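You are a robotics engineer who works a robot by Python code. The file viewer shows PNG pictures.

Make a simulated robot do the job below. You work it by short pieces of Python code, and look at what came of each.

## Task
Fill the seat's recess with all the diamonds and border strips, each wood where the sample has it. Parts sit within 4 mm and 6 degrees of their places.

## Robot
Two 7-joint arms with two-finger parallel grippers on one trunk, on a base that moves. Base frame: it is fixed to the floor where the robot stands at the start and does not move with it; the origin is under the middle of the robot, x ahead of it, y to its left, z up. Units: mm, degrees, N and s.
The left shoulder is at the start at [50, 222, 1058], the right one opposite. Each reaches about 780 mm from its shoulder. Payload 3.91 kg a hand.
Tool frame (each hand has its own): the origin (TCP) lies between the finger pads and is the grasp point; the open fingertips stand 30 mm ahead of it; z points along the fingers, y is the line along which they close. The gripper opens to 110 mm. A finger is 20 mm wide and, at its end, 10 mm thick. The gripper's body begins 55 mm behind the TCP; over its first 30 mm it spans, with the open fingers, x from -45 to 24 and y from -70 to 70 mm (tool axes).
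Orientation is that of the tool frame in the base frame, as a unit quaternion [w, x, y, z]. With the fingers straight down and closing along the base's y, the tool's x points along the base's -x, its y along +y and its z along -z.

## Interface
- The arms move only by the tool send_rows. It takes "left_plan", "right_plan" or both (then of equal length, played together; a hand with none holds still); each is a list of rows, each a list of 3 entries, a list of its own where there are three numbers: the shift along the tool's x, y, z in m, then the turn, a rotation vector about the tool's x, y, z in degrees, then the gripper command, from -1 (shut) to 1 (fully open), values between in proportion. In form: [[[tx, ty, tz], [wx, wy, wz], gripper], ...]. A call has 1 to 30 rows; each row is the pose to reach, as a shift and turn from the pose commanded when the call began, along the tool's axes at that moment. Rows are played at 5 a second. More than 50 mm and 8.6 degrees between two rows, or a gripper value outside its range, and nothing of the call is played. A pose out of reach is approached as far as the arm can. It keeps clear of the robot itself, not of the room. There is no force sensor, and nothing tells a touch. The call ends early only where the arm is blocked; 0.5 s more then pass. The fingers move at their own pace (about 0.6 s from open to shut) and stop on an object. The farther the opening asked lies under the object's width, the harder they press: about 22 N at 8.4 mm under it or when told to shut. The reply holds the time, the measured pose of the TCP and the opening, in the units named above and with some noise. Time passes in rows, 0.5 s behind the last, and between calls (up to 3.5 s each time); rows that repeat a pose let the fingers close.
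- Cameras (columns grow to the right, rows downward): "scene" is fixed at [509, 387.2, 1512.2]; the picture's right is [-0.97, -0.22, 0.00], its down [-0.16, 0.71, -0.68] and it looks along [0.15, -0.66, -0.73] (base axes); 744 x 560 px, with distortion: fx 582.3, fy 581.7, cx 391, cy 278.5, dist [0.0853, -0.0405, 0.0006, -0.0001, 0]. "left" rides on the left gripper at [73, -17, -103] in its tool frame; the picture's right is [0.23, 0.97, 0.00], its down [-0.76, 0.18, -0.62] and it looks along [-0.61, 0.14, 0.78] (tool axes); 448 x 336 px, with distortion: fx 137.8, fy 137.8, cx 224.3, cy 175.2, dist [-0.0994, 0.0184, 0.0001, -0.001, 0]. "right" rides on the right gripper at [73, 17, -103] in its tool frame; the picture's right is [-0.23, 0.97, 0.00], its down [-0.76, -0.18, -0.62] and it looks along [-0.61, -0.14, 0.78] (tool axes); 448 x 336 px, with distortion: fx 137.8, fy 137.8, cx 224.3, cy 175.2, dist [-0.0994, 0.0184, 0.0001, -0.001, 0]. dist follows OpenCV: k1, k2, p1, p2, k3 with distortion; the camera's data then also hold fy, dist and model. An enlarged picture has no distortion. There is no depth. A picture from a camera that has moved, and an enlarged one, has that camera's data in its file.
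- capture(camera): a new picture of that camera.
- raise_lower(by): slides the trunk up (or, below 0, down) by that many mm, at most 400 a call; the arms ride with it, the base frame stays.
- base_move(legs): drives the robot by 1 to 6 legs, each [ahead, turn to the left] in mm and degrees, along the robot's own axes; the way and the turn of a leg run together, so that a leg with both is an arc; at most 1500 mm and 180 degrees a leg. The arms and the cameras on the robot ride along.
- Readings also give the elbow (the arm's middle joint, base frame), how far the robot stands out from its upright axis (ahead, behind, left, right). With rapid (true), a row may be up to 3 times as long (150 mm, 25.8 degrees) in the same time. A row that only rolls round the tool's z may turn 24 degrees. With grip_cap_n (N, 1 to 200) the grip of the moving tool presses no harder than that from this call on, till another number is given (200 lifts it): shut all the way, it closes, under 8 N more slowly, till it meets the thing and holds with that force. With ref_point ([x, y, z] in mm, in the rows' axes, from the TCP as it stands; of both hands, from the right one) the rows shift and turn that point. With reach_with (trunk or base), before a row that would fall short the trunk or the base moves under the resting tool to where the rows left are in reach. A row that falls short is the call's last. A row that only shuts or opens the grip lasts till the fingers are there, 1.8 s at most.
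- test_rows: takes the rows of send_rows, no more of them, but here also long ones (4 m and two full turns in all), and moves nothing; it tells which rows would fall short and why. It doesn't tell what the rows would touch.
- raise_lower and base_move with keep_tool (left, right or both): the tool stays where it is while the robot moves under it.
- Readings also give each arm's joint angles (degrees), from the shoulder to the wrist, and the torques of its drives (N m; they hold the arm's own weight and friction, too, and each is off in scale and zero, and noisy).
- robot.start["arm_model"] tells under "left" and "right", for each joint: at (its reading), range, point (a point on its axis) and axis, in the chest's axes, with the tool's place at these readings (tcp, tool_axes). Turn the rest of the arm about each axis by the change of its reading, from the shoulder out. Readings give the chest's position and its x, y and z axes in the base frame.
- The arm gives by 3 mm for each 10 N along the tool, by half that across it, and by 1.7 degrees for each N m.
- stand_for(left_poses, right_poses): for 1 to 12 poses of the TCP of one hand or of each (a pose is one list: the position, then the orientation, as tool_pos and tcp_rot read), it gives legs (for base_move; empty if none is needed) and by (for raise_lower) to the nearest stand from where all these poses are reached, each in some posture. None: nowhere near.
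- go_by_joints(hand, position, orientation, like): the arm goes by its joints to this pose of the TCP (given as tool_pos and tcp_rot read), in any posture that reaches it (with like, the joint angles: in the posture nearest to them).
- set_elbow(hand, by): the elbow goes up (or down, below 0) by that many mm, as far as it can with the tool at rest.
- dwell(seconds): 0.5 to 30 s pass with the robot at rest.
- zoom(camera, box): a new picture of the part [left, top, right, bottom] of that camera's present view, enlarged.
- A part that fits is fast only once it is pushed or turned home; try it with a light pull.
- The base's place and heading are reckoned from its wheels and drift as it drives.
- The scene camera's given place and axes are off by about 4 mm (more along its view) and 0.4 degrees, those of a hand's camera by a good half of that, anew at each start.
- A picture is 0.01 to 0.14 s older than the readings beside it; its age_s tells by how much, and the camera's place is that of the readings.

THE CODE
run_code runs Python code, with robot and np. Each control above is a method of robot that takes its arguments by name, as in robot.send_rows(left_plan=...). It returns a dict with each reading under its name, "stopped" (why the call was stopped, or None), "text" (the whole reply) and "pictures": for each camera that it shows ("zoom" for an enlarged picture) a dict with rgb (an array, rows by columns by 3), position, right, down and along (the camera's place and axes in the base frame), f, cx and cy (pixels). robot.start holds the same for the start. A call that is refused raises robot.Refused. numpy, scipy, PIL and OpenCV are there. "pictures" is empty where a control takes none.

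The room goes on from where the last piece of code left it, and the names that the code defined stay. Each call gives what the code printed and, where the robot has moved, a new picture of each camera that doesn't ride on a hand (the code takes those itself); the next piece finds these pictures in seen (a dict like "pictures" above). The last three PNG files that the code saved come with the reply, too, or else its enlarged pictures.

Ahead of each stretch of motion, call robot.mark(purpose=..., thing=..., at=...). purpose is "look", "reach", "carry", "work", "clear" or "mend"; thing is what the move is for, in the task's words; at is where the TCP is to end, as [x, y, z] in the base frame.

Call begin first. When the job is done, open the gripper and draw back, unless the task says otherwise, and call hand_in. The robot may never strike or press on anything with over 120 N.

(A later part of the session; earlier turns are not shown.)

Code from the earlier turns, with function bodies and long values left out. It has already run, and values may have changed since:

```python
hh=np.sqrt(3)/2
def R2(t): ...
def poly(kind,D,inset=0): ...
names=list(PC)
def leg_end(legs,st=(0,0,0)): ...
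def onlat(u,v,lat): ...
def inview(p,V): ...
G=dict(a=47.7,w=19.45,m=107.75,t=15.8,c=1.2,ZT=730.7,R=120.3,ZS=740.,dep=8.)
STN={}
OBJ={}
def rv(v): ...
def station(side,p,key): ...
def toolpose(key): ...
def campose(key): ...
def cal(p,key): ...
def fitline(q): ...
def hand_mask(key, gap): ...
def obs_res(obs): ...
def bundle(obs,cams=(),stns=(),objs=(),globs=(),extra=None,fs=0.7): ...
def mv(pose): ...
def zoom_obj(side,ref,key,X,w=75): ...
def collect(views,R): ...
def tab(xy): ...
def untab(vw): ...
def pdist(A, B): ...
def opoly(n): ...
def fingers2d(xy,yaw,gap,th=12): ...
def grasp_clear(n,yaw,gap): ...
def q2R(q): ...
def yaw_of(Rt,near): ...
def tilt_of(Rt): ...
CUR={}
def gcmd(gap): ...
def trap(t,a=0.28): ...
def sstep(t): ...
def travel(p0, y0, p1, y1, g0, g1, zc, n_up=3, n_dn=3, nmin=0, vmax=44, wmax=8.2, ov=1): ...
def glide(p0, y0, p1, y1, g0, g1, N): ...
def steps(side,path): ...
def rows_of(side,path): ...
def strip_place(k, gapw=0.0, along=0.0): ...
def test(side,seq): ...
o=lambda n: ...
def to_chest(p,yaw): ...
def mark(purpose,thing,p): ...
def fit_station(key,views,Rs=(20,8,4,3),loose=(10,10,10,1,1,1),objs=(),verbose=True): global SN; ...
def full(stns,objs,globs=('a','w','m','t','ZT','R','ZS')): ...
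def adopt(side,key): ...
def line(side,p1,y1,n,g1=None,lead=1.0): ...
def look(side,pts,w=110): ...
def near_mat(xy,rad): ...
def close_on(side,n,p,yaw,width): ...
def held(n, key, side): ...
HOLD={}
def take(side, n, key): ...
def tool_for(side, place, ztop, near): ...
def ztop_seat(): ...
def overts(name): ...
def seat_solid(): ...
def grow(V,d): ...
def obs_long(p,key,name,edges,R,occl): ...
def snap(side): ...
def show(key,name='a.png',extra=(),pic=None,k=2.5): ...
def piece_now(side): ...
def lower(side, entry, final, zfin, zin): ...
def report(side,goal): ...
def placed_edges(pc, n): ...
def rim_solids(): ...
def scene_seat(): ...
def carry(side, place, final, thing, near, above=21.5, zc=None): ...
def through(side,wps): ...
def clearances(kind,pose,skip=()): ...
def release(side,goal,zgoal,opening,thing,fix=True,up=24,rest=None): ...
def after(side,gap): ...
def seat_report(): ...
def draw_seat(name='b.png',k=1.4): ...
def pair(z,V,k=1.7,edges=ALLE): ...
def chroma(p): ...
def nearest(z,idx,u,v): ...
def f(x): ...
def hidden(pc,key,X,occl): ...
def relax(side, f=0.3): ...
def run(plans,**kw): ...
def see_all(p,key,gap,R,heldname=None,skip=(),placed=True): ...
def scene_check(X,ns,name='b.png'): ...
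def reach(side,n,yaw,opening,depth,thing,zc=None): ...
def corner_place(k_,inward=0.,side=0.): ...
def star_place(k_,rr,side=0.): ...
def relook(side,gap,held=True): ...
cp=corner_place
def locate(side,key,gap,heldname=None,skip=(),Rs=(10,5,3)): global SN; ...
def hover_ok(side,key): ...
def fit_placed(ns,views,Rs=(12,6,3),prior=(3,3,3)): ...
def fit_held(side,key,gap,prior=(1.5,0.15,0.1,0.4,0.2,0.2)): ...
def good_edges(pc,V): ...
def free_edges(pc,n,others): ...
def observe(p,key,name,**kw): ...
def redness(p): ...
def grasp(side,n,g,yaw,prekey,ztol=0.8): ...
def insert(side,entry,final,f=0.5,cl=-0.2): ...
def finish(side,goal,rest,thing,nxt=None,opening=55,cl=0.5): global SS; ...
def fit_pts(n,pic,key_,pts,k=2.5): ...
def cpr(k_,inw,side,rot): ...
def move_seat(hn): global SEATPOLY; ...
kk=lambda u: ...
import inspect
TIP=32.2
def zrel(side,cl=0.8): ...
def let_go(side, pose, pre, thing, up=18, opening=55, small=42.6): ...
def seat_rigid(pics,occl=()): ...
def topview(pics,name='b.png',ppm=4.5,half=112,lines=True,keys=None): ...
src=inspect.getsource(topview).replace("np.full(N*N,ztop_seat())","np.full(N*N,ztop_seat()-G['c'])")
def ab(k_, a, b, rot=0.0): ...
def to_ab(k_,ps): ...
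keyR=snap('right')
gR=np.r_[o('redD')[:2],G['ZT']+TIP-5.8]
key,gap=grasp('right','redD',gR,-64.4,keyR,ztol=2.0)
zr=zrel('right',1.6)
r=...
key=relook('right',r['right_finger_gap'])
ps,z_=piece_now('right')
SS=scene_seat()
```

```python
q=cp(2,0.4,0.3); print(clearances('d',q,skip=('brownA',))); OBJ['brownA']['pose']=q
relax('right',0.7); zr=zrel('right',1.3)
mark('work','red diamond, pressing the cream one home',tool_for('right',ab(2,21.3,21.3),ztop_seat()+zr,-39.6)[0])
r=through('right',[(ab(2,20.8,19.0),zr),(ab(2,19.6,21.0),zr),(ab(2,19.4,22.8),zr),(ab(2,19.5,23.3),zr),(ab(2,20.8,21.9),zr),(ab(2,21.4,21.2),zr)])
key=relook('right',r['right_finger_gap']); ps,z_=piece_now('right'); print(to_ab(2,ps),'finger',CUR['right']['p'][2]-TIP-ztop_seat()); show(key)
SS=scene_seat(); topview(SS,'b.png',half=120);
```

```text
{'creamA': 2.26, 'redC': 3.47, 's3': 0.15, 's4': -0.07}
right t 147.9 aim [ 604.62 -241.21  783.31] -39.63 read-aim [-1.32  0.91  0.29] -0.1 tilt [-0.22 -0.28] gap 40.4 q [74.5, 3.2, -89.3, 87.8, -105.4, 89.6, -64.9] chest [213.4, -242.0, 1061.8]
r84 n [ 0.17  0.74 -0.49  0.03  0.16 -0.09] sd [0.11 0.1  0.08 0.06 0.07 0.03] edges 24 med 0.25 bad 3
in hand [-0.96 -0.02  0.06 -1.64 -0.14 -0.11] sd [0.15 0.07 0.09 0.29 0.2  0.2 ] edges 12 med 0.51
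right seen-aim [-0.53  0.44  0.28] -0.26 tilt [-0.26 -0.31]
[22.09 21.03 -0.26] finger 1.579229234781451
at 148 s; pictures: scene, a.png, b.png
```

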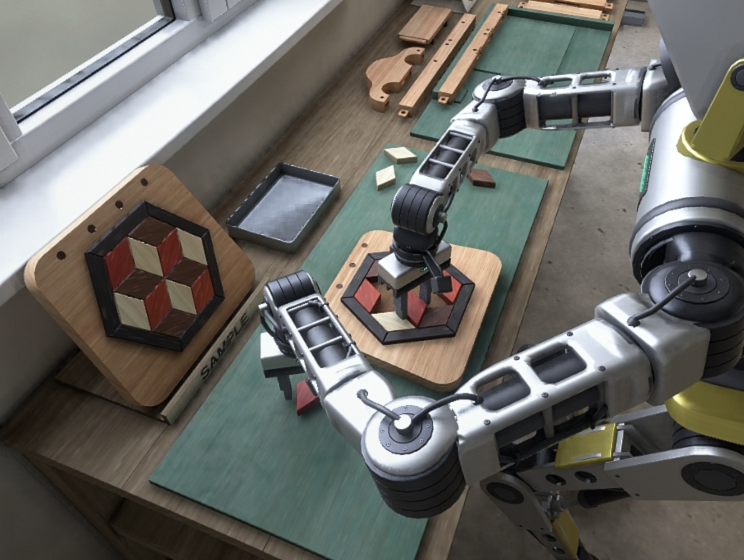

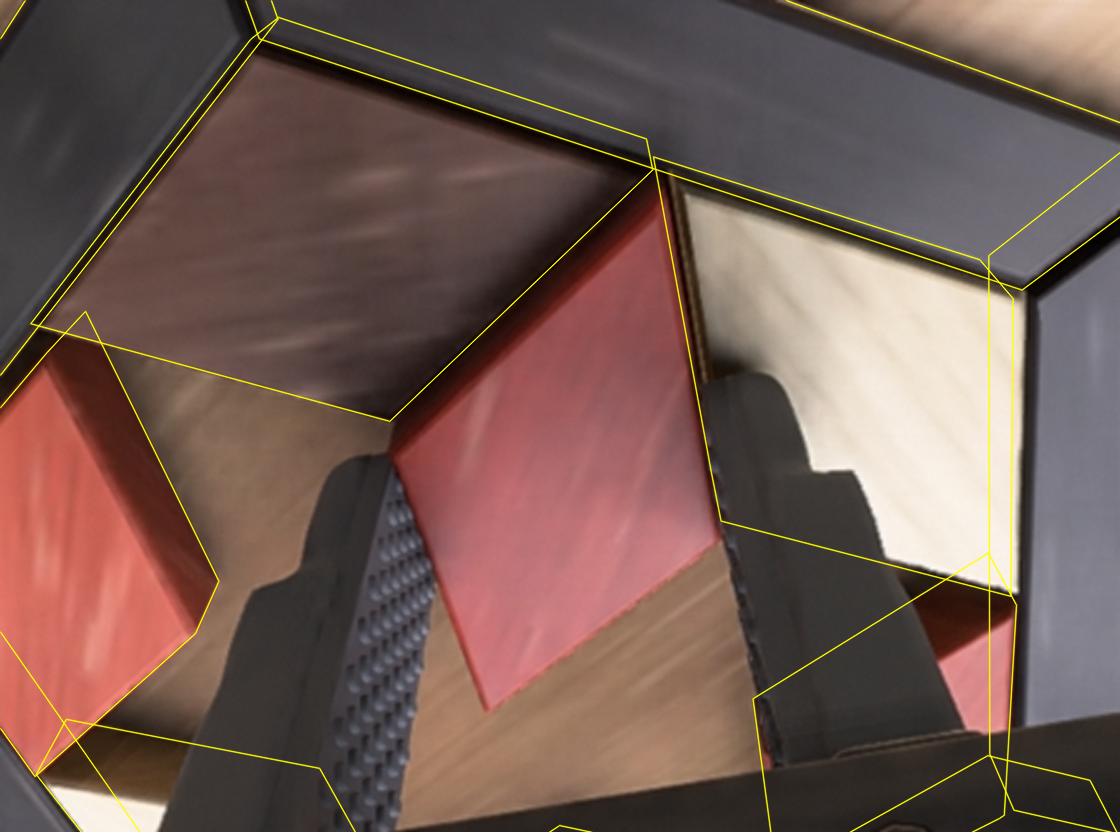

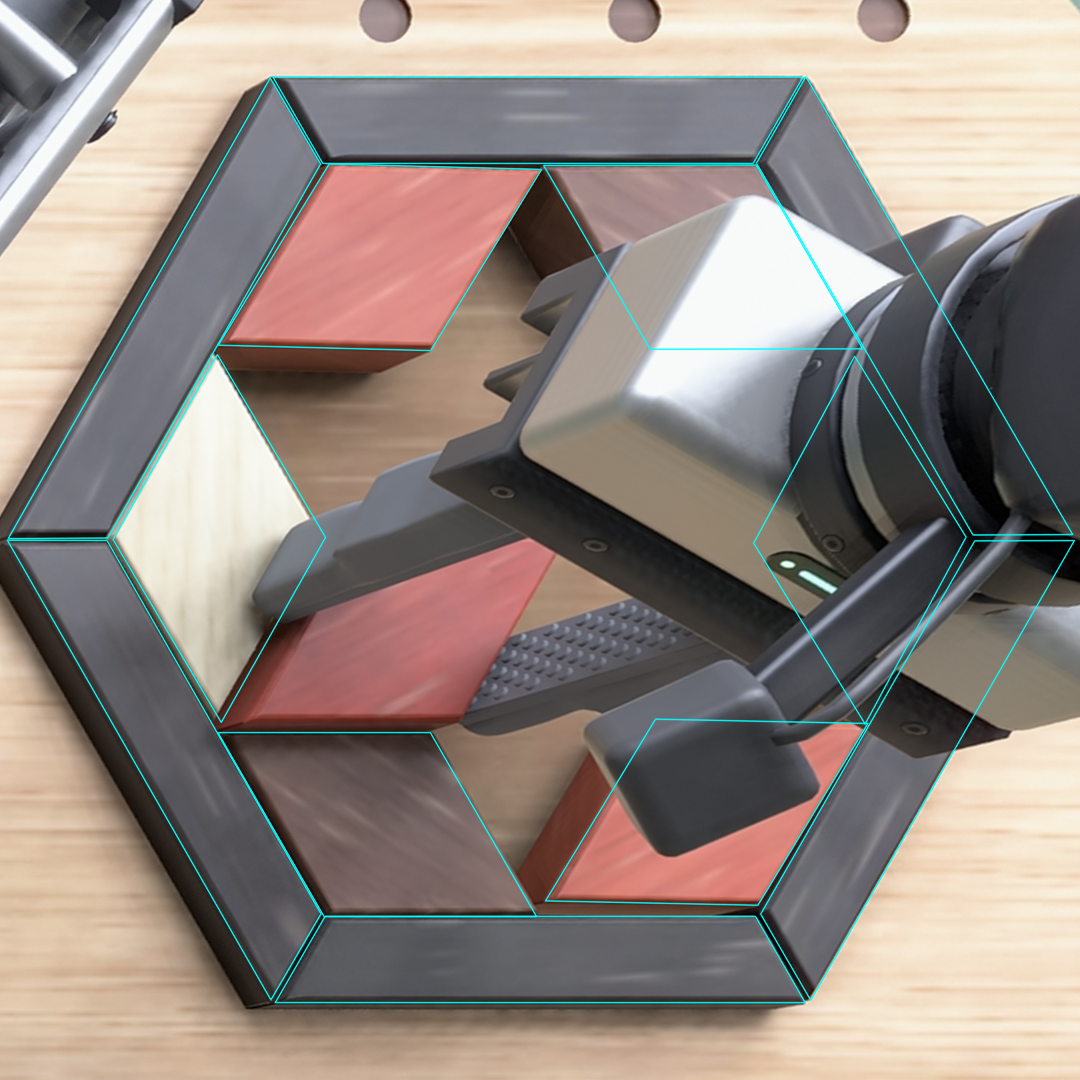

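```python
for n,y in (('brownB',-65.25),('brownC',-0.6),('brownC',-60.6),('creamB',-132),('creamB',-72),('creamC',-39.5)): print(n,y,grasp_clear(n,y,55))
assert grasp_clear('brownB',-65.25,55)[0]>6
OBJ['creamA']['pose']=cp(1,0.6,0)
ps,z_=piece_now('right')
r=let_go('right',ps,[],'red diamond',up=18)
keyup=after('right',55); show(keyup,'c.png')
keyR,gR=reach('right','brownB',o('brownB')[2]+30,55,5.8-2.2,'brown diamond',zc=max(CUR['right']['p'][2],797)); show(keyR)
SS=scene_seat(); ob=seat_rigid(SS)
dn=[n for n in names if OBJ[n]['where']=='seat' and OBJ[n]['kind']=='d']
ob=fit_placed(['redD'],[(p,'scene',None) for p in SS]+[(STN[keyup]['mid'],keyup,55)],Rs=(8,4),prior=(2,2,2))
print(to_ab(2,o('redD'))); topview(SS,'b.png',half=120);
```

```text
brownB -65.25 (20.0, 'creamC')
brownC -0.6 (60.0, 'brownB')
brownC -60.6 (29.8, 'redD')
creamB -132 (44.8, 'creamC')
creamB -72 (46.8, 'creamC')
creamC -39.5 (14.3, 'creamB')
right t 149.1 aim [ 604.09 -240.77  801.59] -39.89 read-aim [-0.19 -0.63 -1.49] 0.01 tilt [0.04 0.11] gap 55.3 q [76.1, 3.6, -87.9, 89.0, -103.9, 90.8, -64.5] chest [213.3, -242.0, 1061.7]
r85 n [ 0.75  0.31 -0.68 -0.07 -0.02 -0.14] sd [0.13 0.11 0.07 0.06 0.07 0.03] edges 34 med 0.26 bad 1
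right seen-aim [ 0.69 -0.28 -0.56] 0.05 tilt [-0.02  0.18]
(17, np.float64(42.4), np.float64(2.4)) clear (20.0, 'creamC')
right t 152.8 aim [ 626.85 -685.82  758.36] -65.25 read-aim [ 0.65  0.42 -1.46] 0.41 tilt [0.16 0.04] gap 55.3 q [70.0, 58.5, -82.5, 82.0, -99.0, 79.0, -100.8] chest [213.3, -242.0, 1061.8]
r86 n [ 0.91  1.05  0.75 -0.21 -0.04 -0.09] sd [0.08 0.08 0.1  0.1  0.05 0.02] edges 38 med 0.32 bad 0
right seen-aim [2.02 1.1  0.14] 0.35 tilt [ 0.07 -0.08]
seat moved [-0.01  0.01  0.  ] edges 14 med 0.27
redD moved (own axes) [0.92 0.09] -0.81 sd [0.07 0.09 0.22] edges 10 med 0.15
[21.55 20.64 -1.06]
at 153 s; pictures: scene, c.png, a.png, b.png
```

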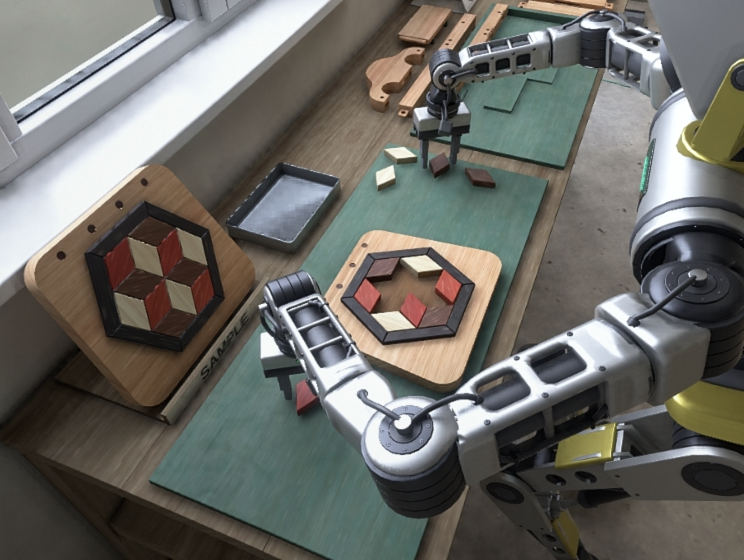

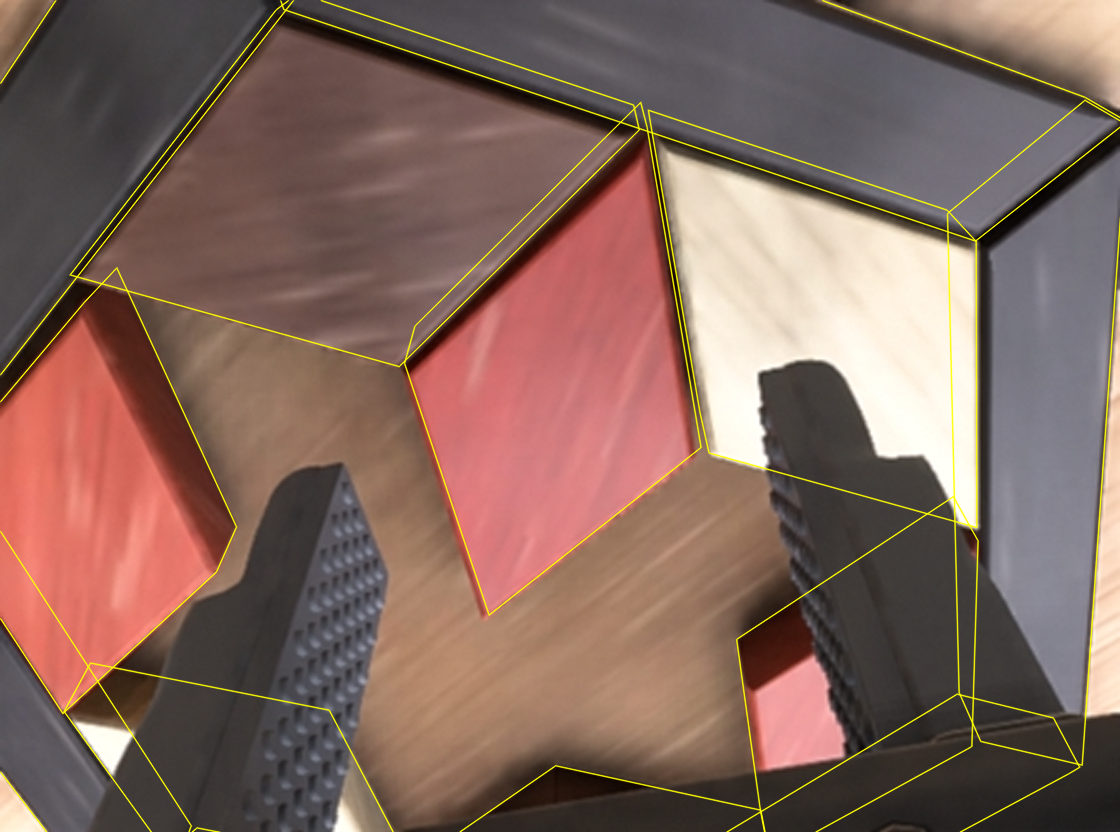

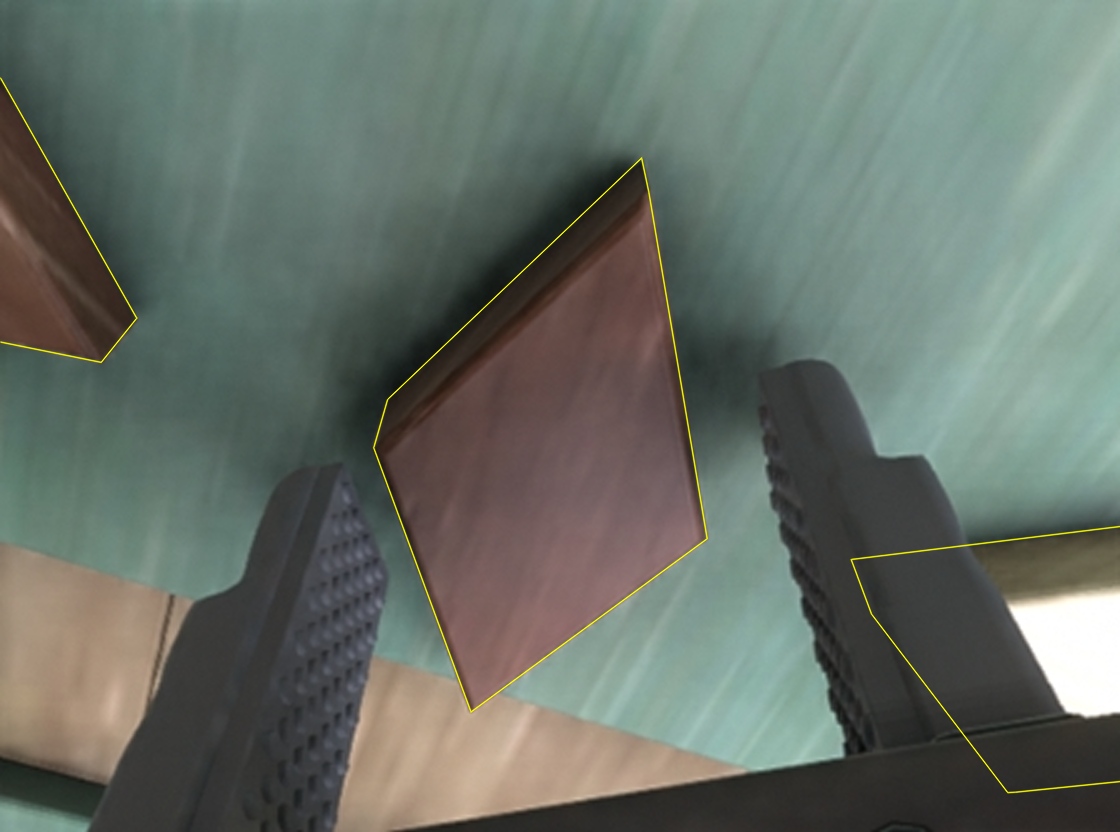

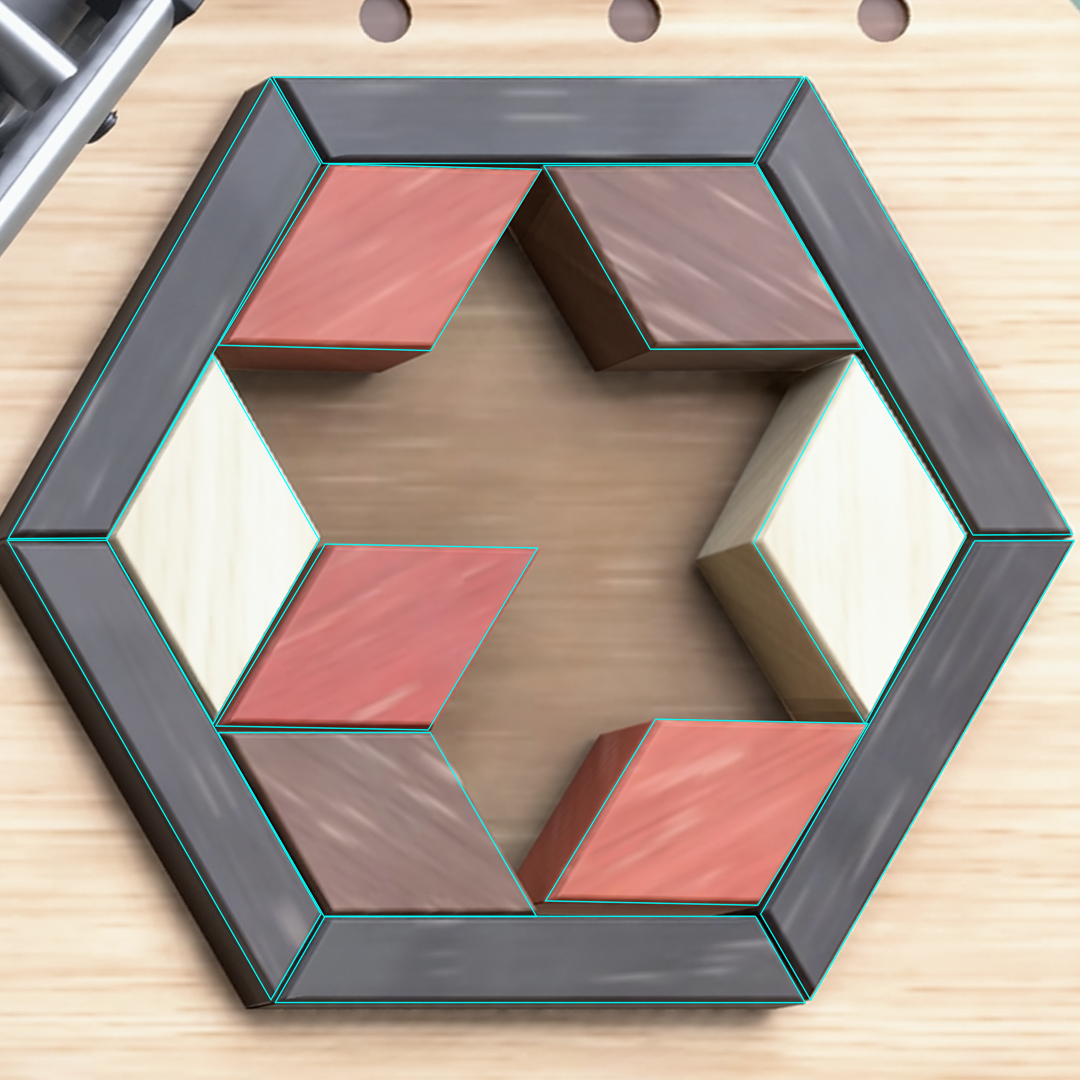

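```python
key,gap=grasp('right','brownB',gR,o('brownB')[2]+30,keyR,ztol=1.5); print(HOLD['right'],gap)
relax('right',0.7)
key=carry('right',ab(4,15,14),ab(4,21.5,21.5),'brown diamond',-99.6,above=23.5)
ps,z_=piece_now('right'); print(to_ab(4,ps),z_-ztop_seat(),clearances('d',ps),hover_ok('right',key)); show(key)
```

```text
right t 153.3 aim [ 626.85 -685.82  758.36] -65.25 read-aim [-1.25 -1.18 -0.66] 0.0 tilt [0.16 0.03] gap 40.2 q [69.9, 58.9, -82.5, 82.4, -98.9, 78.9, -100.3] chest [213.3, -242.0, 1061.7]
r87 n [ 0.98  1.33  0.85 -0.14  0.03 -0.11] sd [0.12 0.09 0.12 0.12 0.07 0.02] edges 31 med 0.34 bad 1
right seen-aim [ 0.17 -0.37  0.07] -0.19 tilt [ 0.09 -0.02]
held brownB [  0.43   0.   150.   -26.47   0.     0.  ] 0.03
in hand [ 0.2  -0.07  0.03 -0.07 -0.03 -0.02] sd [0.13 0.05 0.08 0.23 0.19 0.2 ] edges 12 med 0.1
{'n': 'brownB', 'pose': array([  0.64,   0.15, 150.  , -26.54,   0.  ,   0.  ])} 40.2
(16, np.float64(42.5), np.float64(3.8))
right t 156.8 aim [ 601.27 -304.43  799.85] -99.63 read-aim [-0.07 -1.17  0.05] -0.02 tilt [0.01 0.16] gap 40.2 q [73.4, 15.4, -84.6, 98.4, -105.6, 92.8, -7.9] chest [214.1, -243.1, 1062.0]
r88 n [ 1.06  0.2   0.56  0.01 -0.08  0.02] sd [0.18 0.12 0.08 0.07 0.08 0.05] edges 26 med 0.19 bad 0
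in hand [-0.2   0.04 -0.06 -0.15  0.01  0.01] sd [0.14 0.05 0.08 0.23 0.19 0.2 ] edges 12 med 0.13
right seen-aim [ 0.14 -0.44  0.12] 0.01 tilt [0.05 0.27]
[15.36 13.79  0.01] 23.625587855789604 {'creamD': 4.98, 'redD': -3.77} True
at 157 s; pictures: scene, a.png
```

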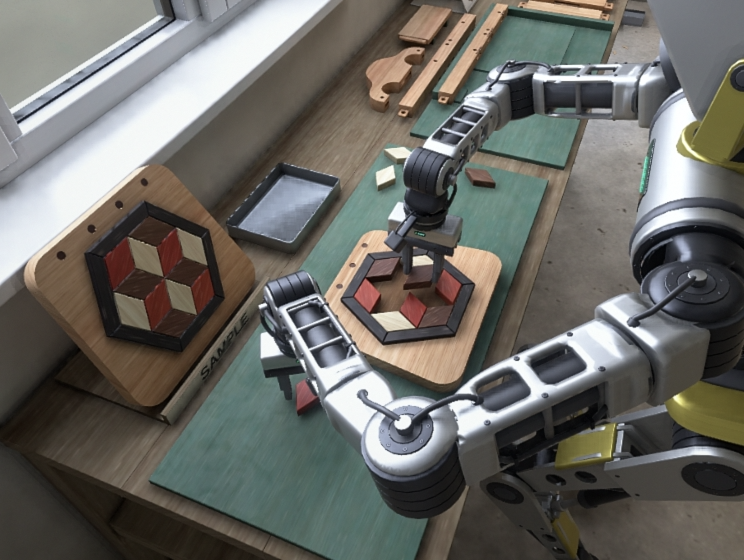

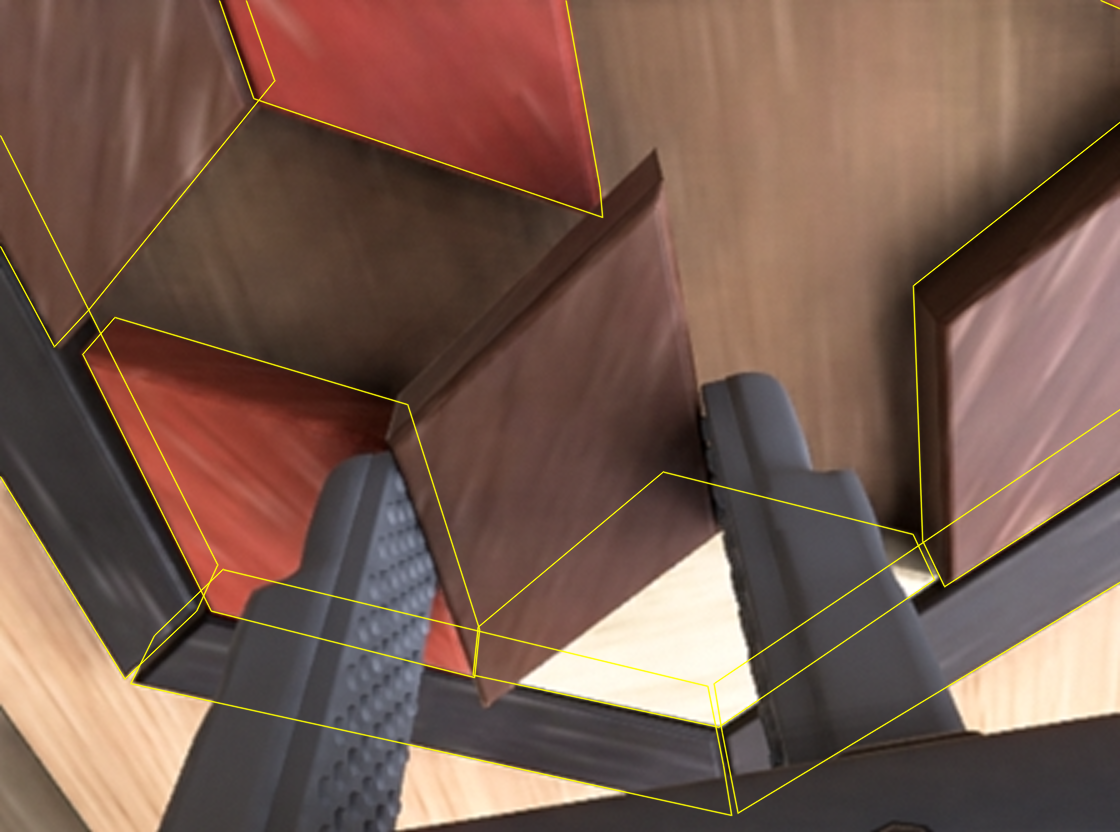

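```python
from scipy.optimize import minimize
def allclear(pose,skip=()):
    P=poly('d',G)@R2(pose[2]).T+pose[:2]
    return {m:pdist(P,opoly(m)) for m in names if OBJ[m]['where']=='seat' and m not in skip}
def best_pose(k_,x0,fix_rot=None,lim=None):
    def f(x):
        rot=x[2] if fix_rot is None else fix_rot
        c=np.array(list(allclear(ab(k_,x[0],x[1],rot)).values())); return np.log(np.exp(-c*8).sum())/8
    s=minimize(f,np.array(x0,float),method='Nelder-Mead',options=dict(xatol=1e-3,fatol=1e-4,initial_simplex=np.array(x0,float)+np.vstack([np.zeros(3),np.eye(3)*0.7])))
    x=s.x.copy()
    if fix_rot is not None: x[2]=fix_rot
    return x
for rot in (-9,-6,-4,0,4,6):
    for b in (10,13,16):
        aa=np.arange(14,26,0.1); cs=[min(allclear(ab(4,a,b,rot)).values()) for a in aa]; a=aa[int(np.argmax(cs))]
        print(rot,b,round(a,1),clearances('d',ab(4,a,b,rot)))
```

```text
-9 10 18.3 {'redC': 4.76, 'creamD': 2.11, 'redD': 2.19}
-9 13 18.0 {'redC': 1.79, 'creamD': 1.89, 'redD': 2.41}
-9 16 20.2 {'redC': -1.12, 'creamD': -1.02}
-6 10 18.7 {'creamD': 1.72, 'redD': 1.67}
-6 13 18.4 {'redC': 3.52, 'creamD': 1.68, 'redD': 1.71}
-6 16 19.1 {'redC': 0.57, 'creamD': 0.58, 'redD': 2.81}
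-4 10 19.1 {'creamD': 1.31, 'redD': 1.41}
-4 13 18.8 {'redC': 4.72, 'creamD': 1.38, 'redD': 1.34}
-4 16 18.6 {'redC': 1.75, 'creamD': 1.34, 'redD': 1.37}
0 10 19.7 {'creamD': 0.64, 'redD': 0.57}
0 13 19.7 {'creamD': 0.64, 'redD': 0.57}
0 16 19.7 {'redC': 3.37, 'creamD': 0.64, 'redD': 0.57}
4 10 19.8 {'creamD': -0.95, 'redD': -0.89}
4 13 19.9 {'creamD': -0.95, 'redD': -1.04}
4 16 20.1 {'redC': 2.83, 'creamD': -1.05, 'redD': -1.09}
6 10 19.6 {'creamD': -1.95, 'redD': -1.9}
6 13 19.8 {'creamD': -2.05, 'redD': -2.07}
6 16 20.1 {'redC': 2.53, 'creamD': -2.24, 'redD': -2.15}
at 157 s; pictures: none, as the robot has not moved
```

```python
print(clearances('d',ab(4,18.2,9.2,-10)))
HOLD['right']['pose'][[0,3]]=[0.5,-26.6]
relax('right',0.3)
mark('carry','brown diamond',tool_for('right',ab(4,21.5,21.5),ztop_seat()+7,-99.6)[0])
r=through('right',[(ab(4,16.8,11.5,-5),22.5),(ab(4,18.0,9.5,-9.3),21),(ab(4,18.2,9.2,-10),19.5)])
def where(side,k_,r):
    global key
    key=relook(side,r[side+'_finger_gap']); ps,z_=piece_now(side)
    print('a,b,turn',to_ab(k_,ps),'dz',round(z_-ztop_seat(),2),'finger',round(CUR[side]['p'][2]-TIP-ztop_seat(),2),clearances('d',ps)); show(key); return ps,z_-ztop_seat()
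ps,dz=where('right',4,r)
```

```text
{'redC': 4.99, 'creamD': 2.35, 'redD': 2.22}
right t 157.9 aim [ 605.78 -306.01  795.91] -109.63 read-aim [-1.78 -1.79  0.69] -0.16 tilt [ 0.16 -0.03] gap 40.2 q [72.7, 15.3, -84.2, 97.3, -106.5, 93.2, 1.1] chest [214.1, -243.1, 1062.0]
r89 n [ 0.75  0.31  0.61 -0.14 -0.07 -0.01] sd [0.14 0.11 0.07 0.06 0.06 0.04] edges 30 med 0.24 bad 1
in hand [-0.24  0.21  0.02 -0.28  0.01 -0.  ] sd [0.17 0.1  0.09 0.25 0.19 0.2 ] edges 12 med 0.14
right seen-aim [ 0.48 -1.08  0.97] -0.16 tilt [ 0.13 -0.05]
a,b,turn [ 19.42   8.49 -10.16] dz 20.47 finger 14.87 {'creamD': 1.17, 'redD': 3.45}
at 158 s; pictures: scene, a.png
```

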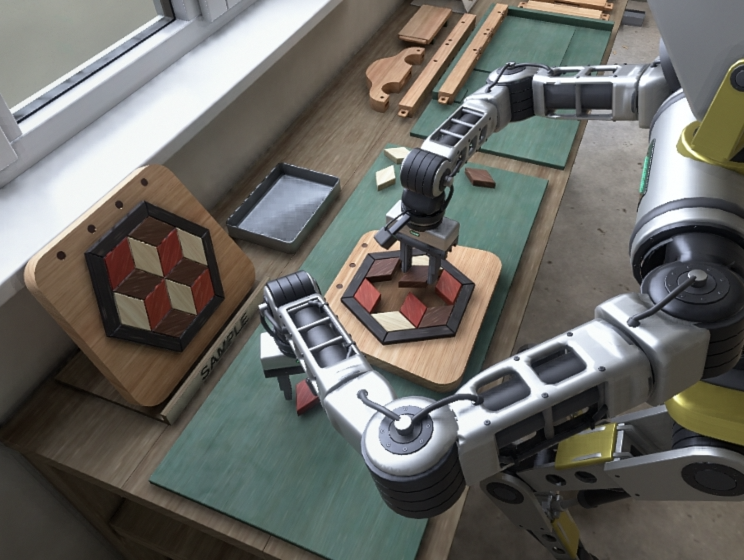

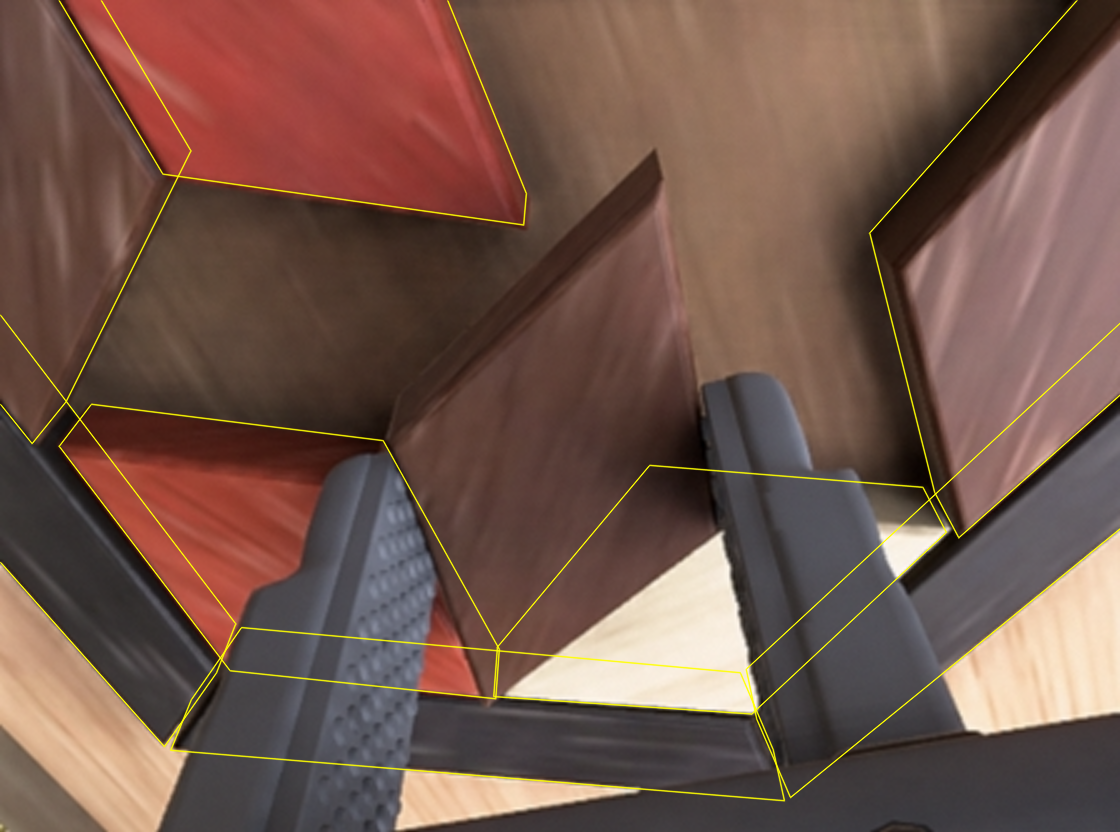

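```python
zr=zrel('right',1.3)
W=[(ab(4,18.5,8.7,-10),19),(ab(4,18.3,9,-10),15),(ab(4,18.3,9.5,-9.5),11),(ab(4,18.9,11,-7.5),zr+1),(ab(4,19.9,13,-4.5),zr),(ab(4,21.0,15,-1.5),zr),(ab(4,22.2,16,0),zr),(ab(4,23.3,16.2,0),zr)]
for q,z in W: print(clearances('d',q))
mark('work','brown diamond, pressing the cream one home',tool_for('right',W[-1][0],ztop_seat()+zr,-99.6)[0])
r=through('right',W)
ps,dz=where('right',4,r)
SS=scene_seat(); topview(SS,'b.png',half=120);
```

```text
{'creamD': 2.13, 'redD': 2.45}
{'creamD': 2.28, 'redD': 2.29}
{'redC': 4.97, 'creamD': 2.19, 'redD': 2.25}
{'redC': 4.64, 'creamD': 1.34, 'redD': 2.51}
{'redC': 4.44, 'creamD': 0.2, 'redD': 2.69}
{'redC': 4.31, 'creamD': -0.8, 'redD': 2.6}
{'redC': 3.37, 'creamD': -1.86, 'redD': 3.07, 's6': 4.81}
{'redC': 3.17, 'creamD': -2.96, 'redD': 4.17, 's6': 3.51}
right t 159.7 aim [ 597.3  -314.63  783.31] -99.63 read-aim [-1.7   0.93 -0.81] 0.23 tilt [-0.4   0.11] gap 40.2 q [71.9, 17.0, -86.2, 99.1, -106.9, 91.2, -8.6] chest [214.1, -243.0, 1062.0]
r90 n [ 1.09 -0.53 -0.06 -0.01 -0.08 -0.2 ] sd [0.13 0.1  0.08 0.07 0.06 0.05] edges 28 med 0.21 bad 0
in hand [ 0.21 -0.2   0.15 -0.24 -0.03 -0.05] sd [0.15 0.1  0.09 0.26 0.19 0.2 ] edges 12 med 0.36
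right seen-aim [-0.23  1.01 -0.8 ] 0.11 tilt [-0.33  0.1 ]
a,b,turn [22.17 16.76  0.11] dz 6.11 finger 0.5 {'redC': 2.59, 'creamD': -1.82, 'redD': 2.99, 's6': 4.08}
at 160 s; pictures: scene, a.png, b.png
```

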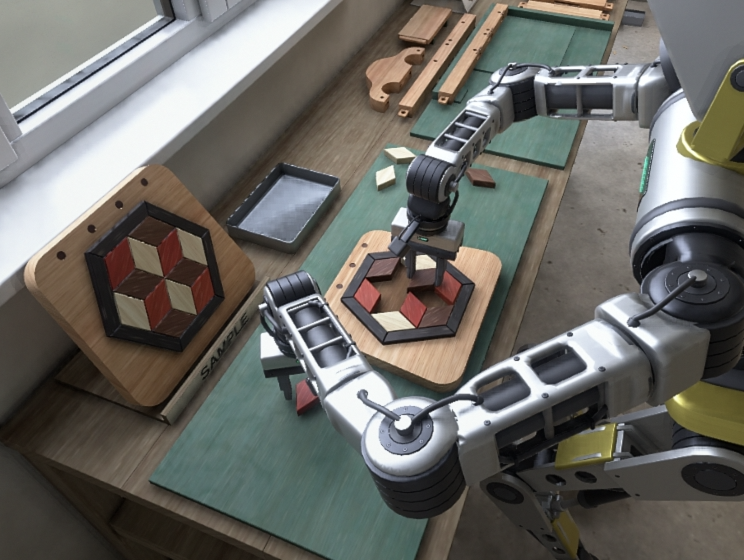

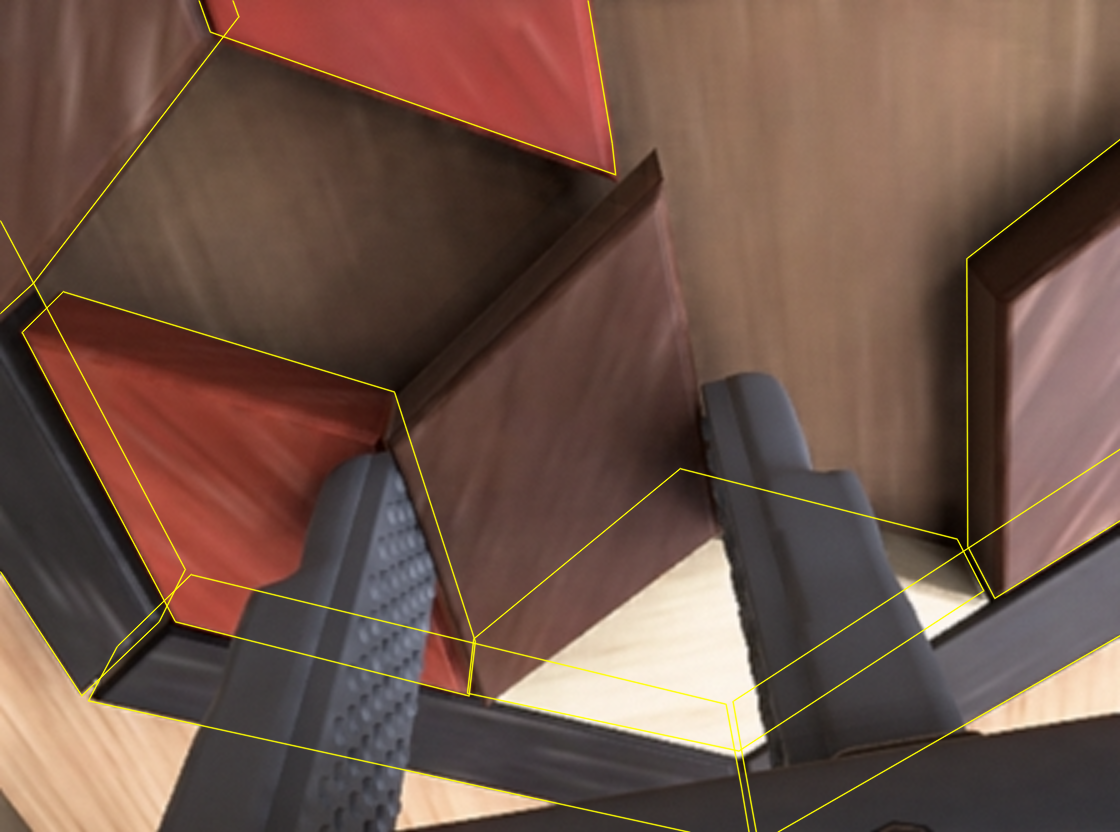

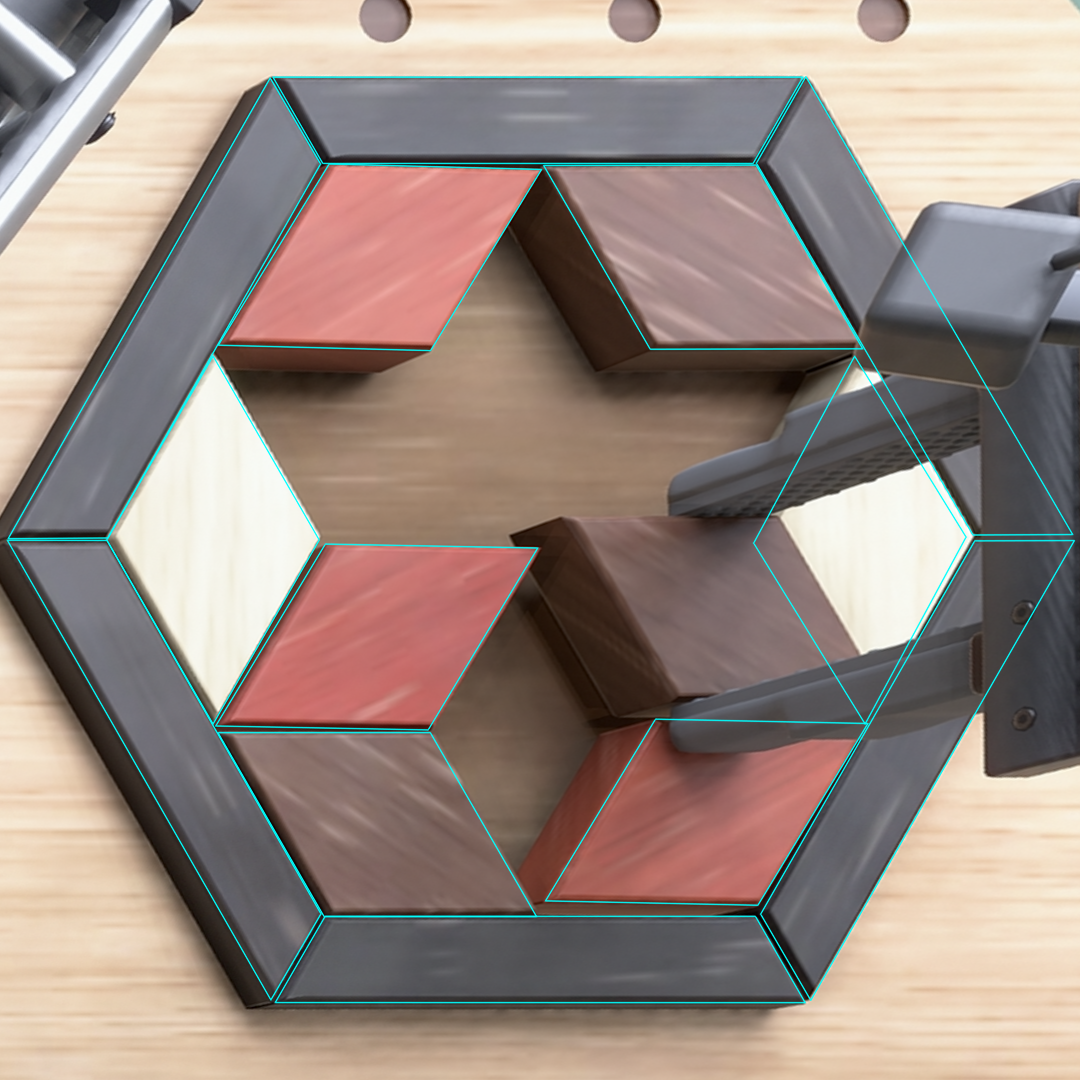

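```python
OBJ['creamD']['pose']=cp(4,0.4,0)
relax('right',0.6); zr=zrel('right',1.5)
W=[(ab(4,21.3,18.3),zr),(ab(4,20.0,20.2),zr),(ab(4,19.5,22),zr),(ab(4,19.5,23.4),zr),(ab(4,20.5,22.3),zr),(ab(4,21.1,21.7),zr-0.3)]
mark('work','brown diamond, pressing the red one home',tool_for('right',W[-1][0],ztop_seat()+zr,-99.6)[0])
r=through('right',W)
OBJ['redC']['pose']=cp(3,0.5,0)
ps,dz=where('right',4,r)
SS=scene_seat(); topview(SS,'b.png',half=120);
```

```text
right t 161.1 aim [ 591.77 -314.33  783.21] -99.63 read-aim [-1.37  0.13  0.79] 0.06 tilt [0.25 0.06] gap 40.2 q [71.8, 17.6, -86.4, 101.0, -107.6, 91.3, -7.1] chest [214.2, -243.0, 1062.0]
r91 n [ 0.44  0.04  0.23  0.   -0.12 -0.15] sd [0.08 0.09 0.08 0.06 0.04 0.04] edges 37 med 0.26 bad 1
in hand [ 0.15 -0.07  0.15 -0.19 -0.02 -0.04] sd [0.14 0.08 0.09 0.26 0.2  0.2 ] edges 12 med 0.26
right seen-aim [-0.26  0.35 -0.38] -0.02 tilt [0.28 0.1 ]
a,b,turn [20.68 21.9  -0.02] dz 6.43 finger 0.82 {'redC': 0.22, 'creamD': 1.53, 'redD': 1.56, 's6': 0.45}
at 161 s; pictures: scene, a.png, b.png
```

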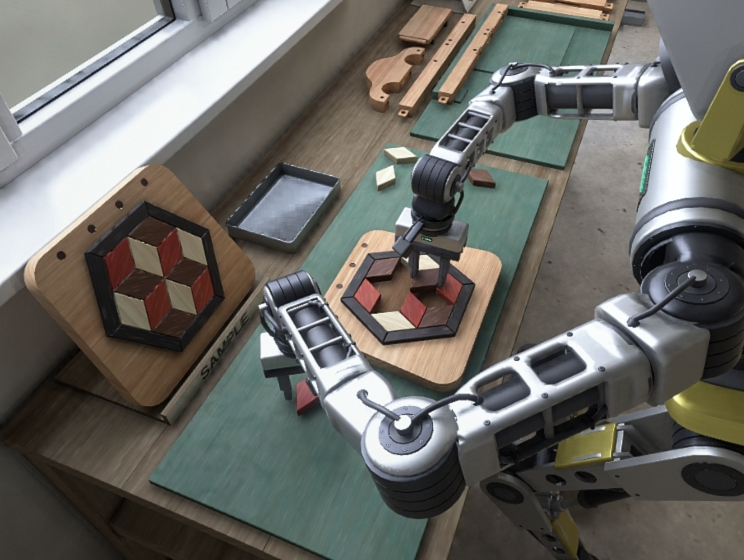

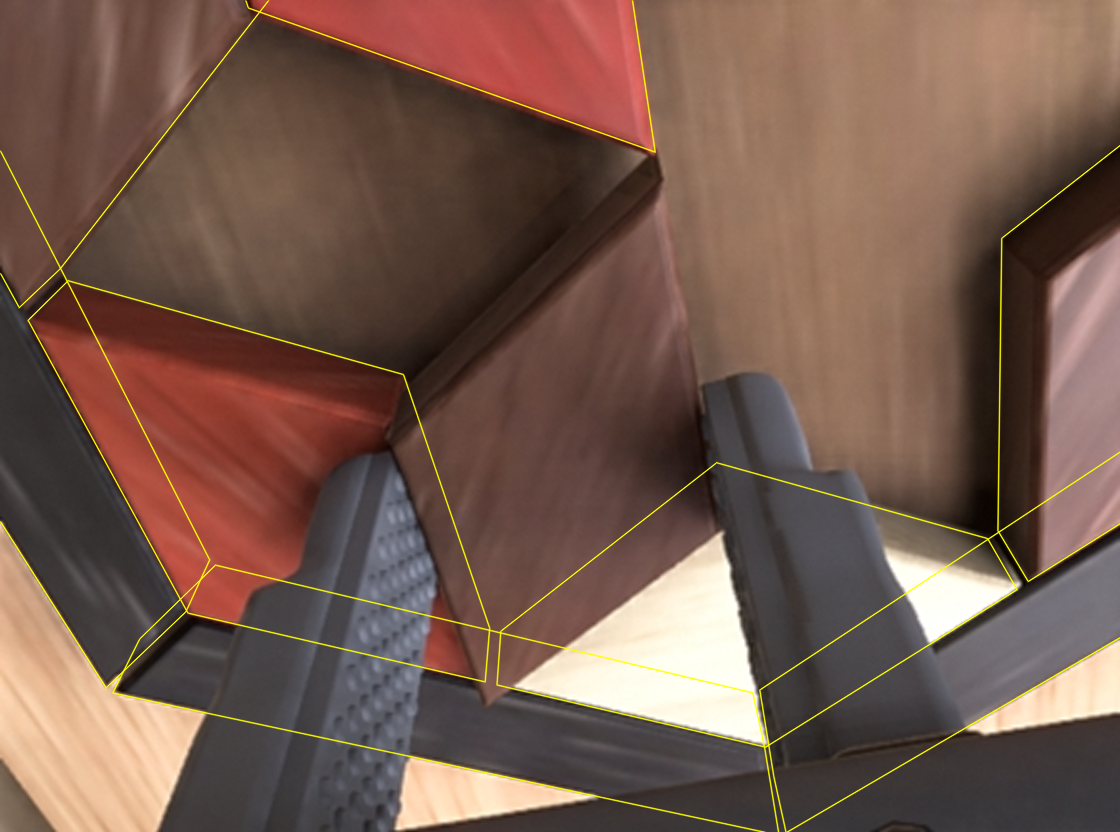

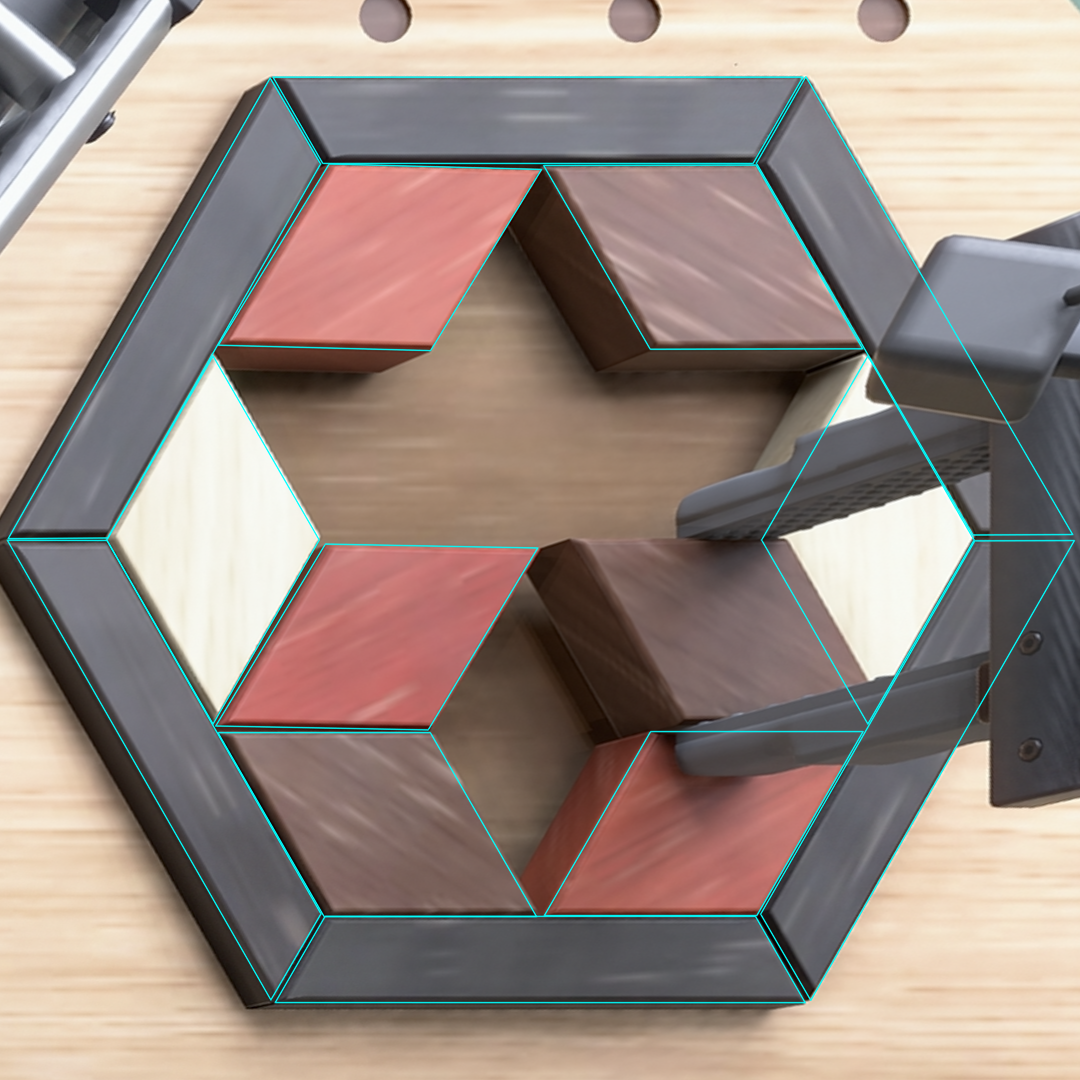

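```python
c=CUR['right']; zr=zrel('right',0.9)
goal=ab(4,21.5,21.2)
pre=[tool_for('right',goal,ztop_seat()+zr,c['yaw'])+(c['gap'],)]
r=let_go('right',ab(4,21.3,21.3),pre,'brown diamond',up=18)
keyup=after('right',55); show(keyup,'c.png')
keyR,gR=reach('right','creamC',o('creamC')[2]-210,55,5.8-2.2,'cream diamond',zc=max(CUR['right']['p'][2],797)); show(keyR)
SS=scene_seat(); ob=seat_rigid(SS)
ob=fit_placed(['brownB'],[(p,'scene',None) for p in SS]+[(STN[keyup]['mid'],keyup,55)],Rs=(8,4),prior=(2,2,2))
print(to_ab(4,o('brownB'))); topview(SS,'b.png',half=120);
```

```text
right t 162.5 aim [ 592.24 -314.59  800.91] -99.63 read-aim [-0.84  0.29 -0.71] 0.14 tilt [-0.32  0.03] gap 55.1 q [73.4, 17.4, -84.9, 101.2, -105.2, 93.1, -7.2] chest [214.1, -243.0, 1062.0]
r92 n [ 0.69 -0.63  0.08 -0.04 -0.08 -0.15] sd [0.1  0.1  0.08 0.06 0.05 0.05] edges 39 med 0.2 bad 2
right seen-aim [ 0.52  0.61 -0.61] 0.07 tilt [-0.2   0.06]
(16, np.float64(41.8), np.float64(6.2)) clear (14.3, 'creamB')
right t 166.2 aim [ 718.06 -702.16  758.36] -39.49 read-aim [-1.96 -1.34  1.44] -0.02 tilt [-0.04 -0.11] gap 55.1 q [75.0, 38.8, -83.1, 47.1, -97.0, 80.4, -141.7] chest [214.1, -243.1, 1062.0]
r93 n [ 0.16  0.    0.51  0.02 -0.14 -0.06] sd [0.11 0.11 0.14 0.1  0.08 0.03] edges 21 med 0.49 bad 6
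right seen-aim [-1.53 -0.87  1.84] -0.04 tilt [-0.07 -0.04]
seat moved [-0.01 -0.02  0.  ] edges 14 med 0.29
brownB moved (own axes) [-0.62 -0.21] 0.14 sd [0.1  0.08 0.27] edges 10 med 0.33
[20.81 21.17  0.14]
at 166 s; pictures: scene, c.png, a.png, b.png
```

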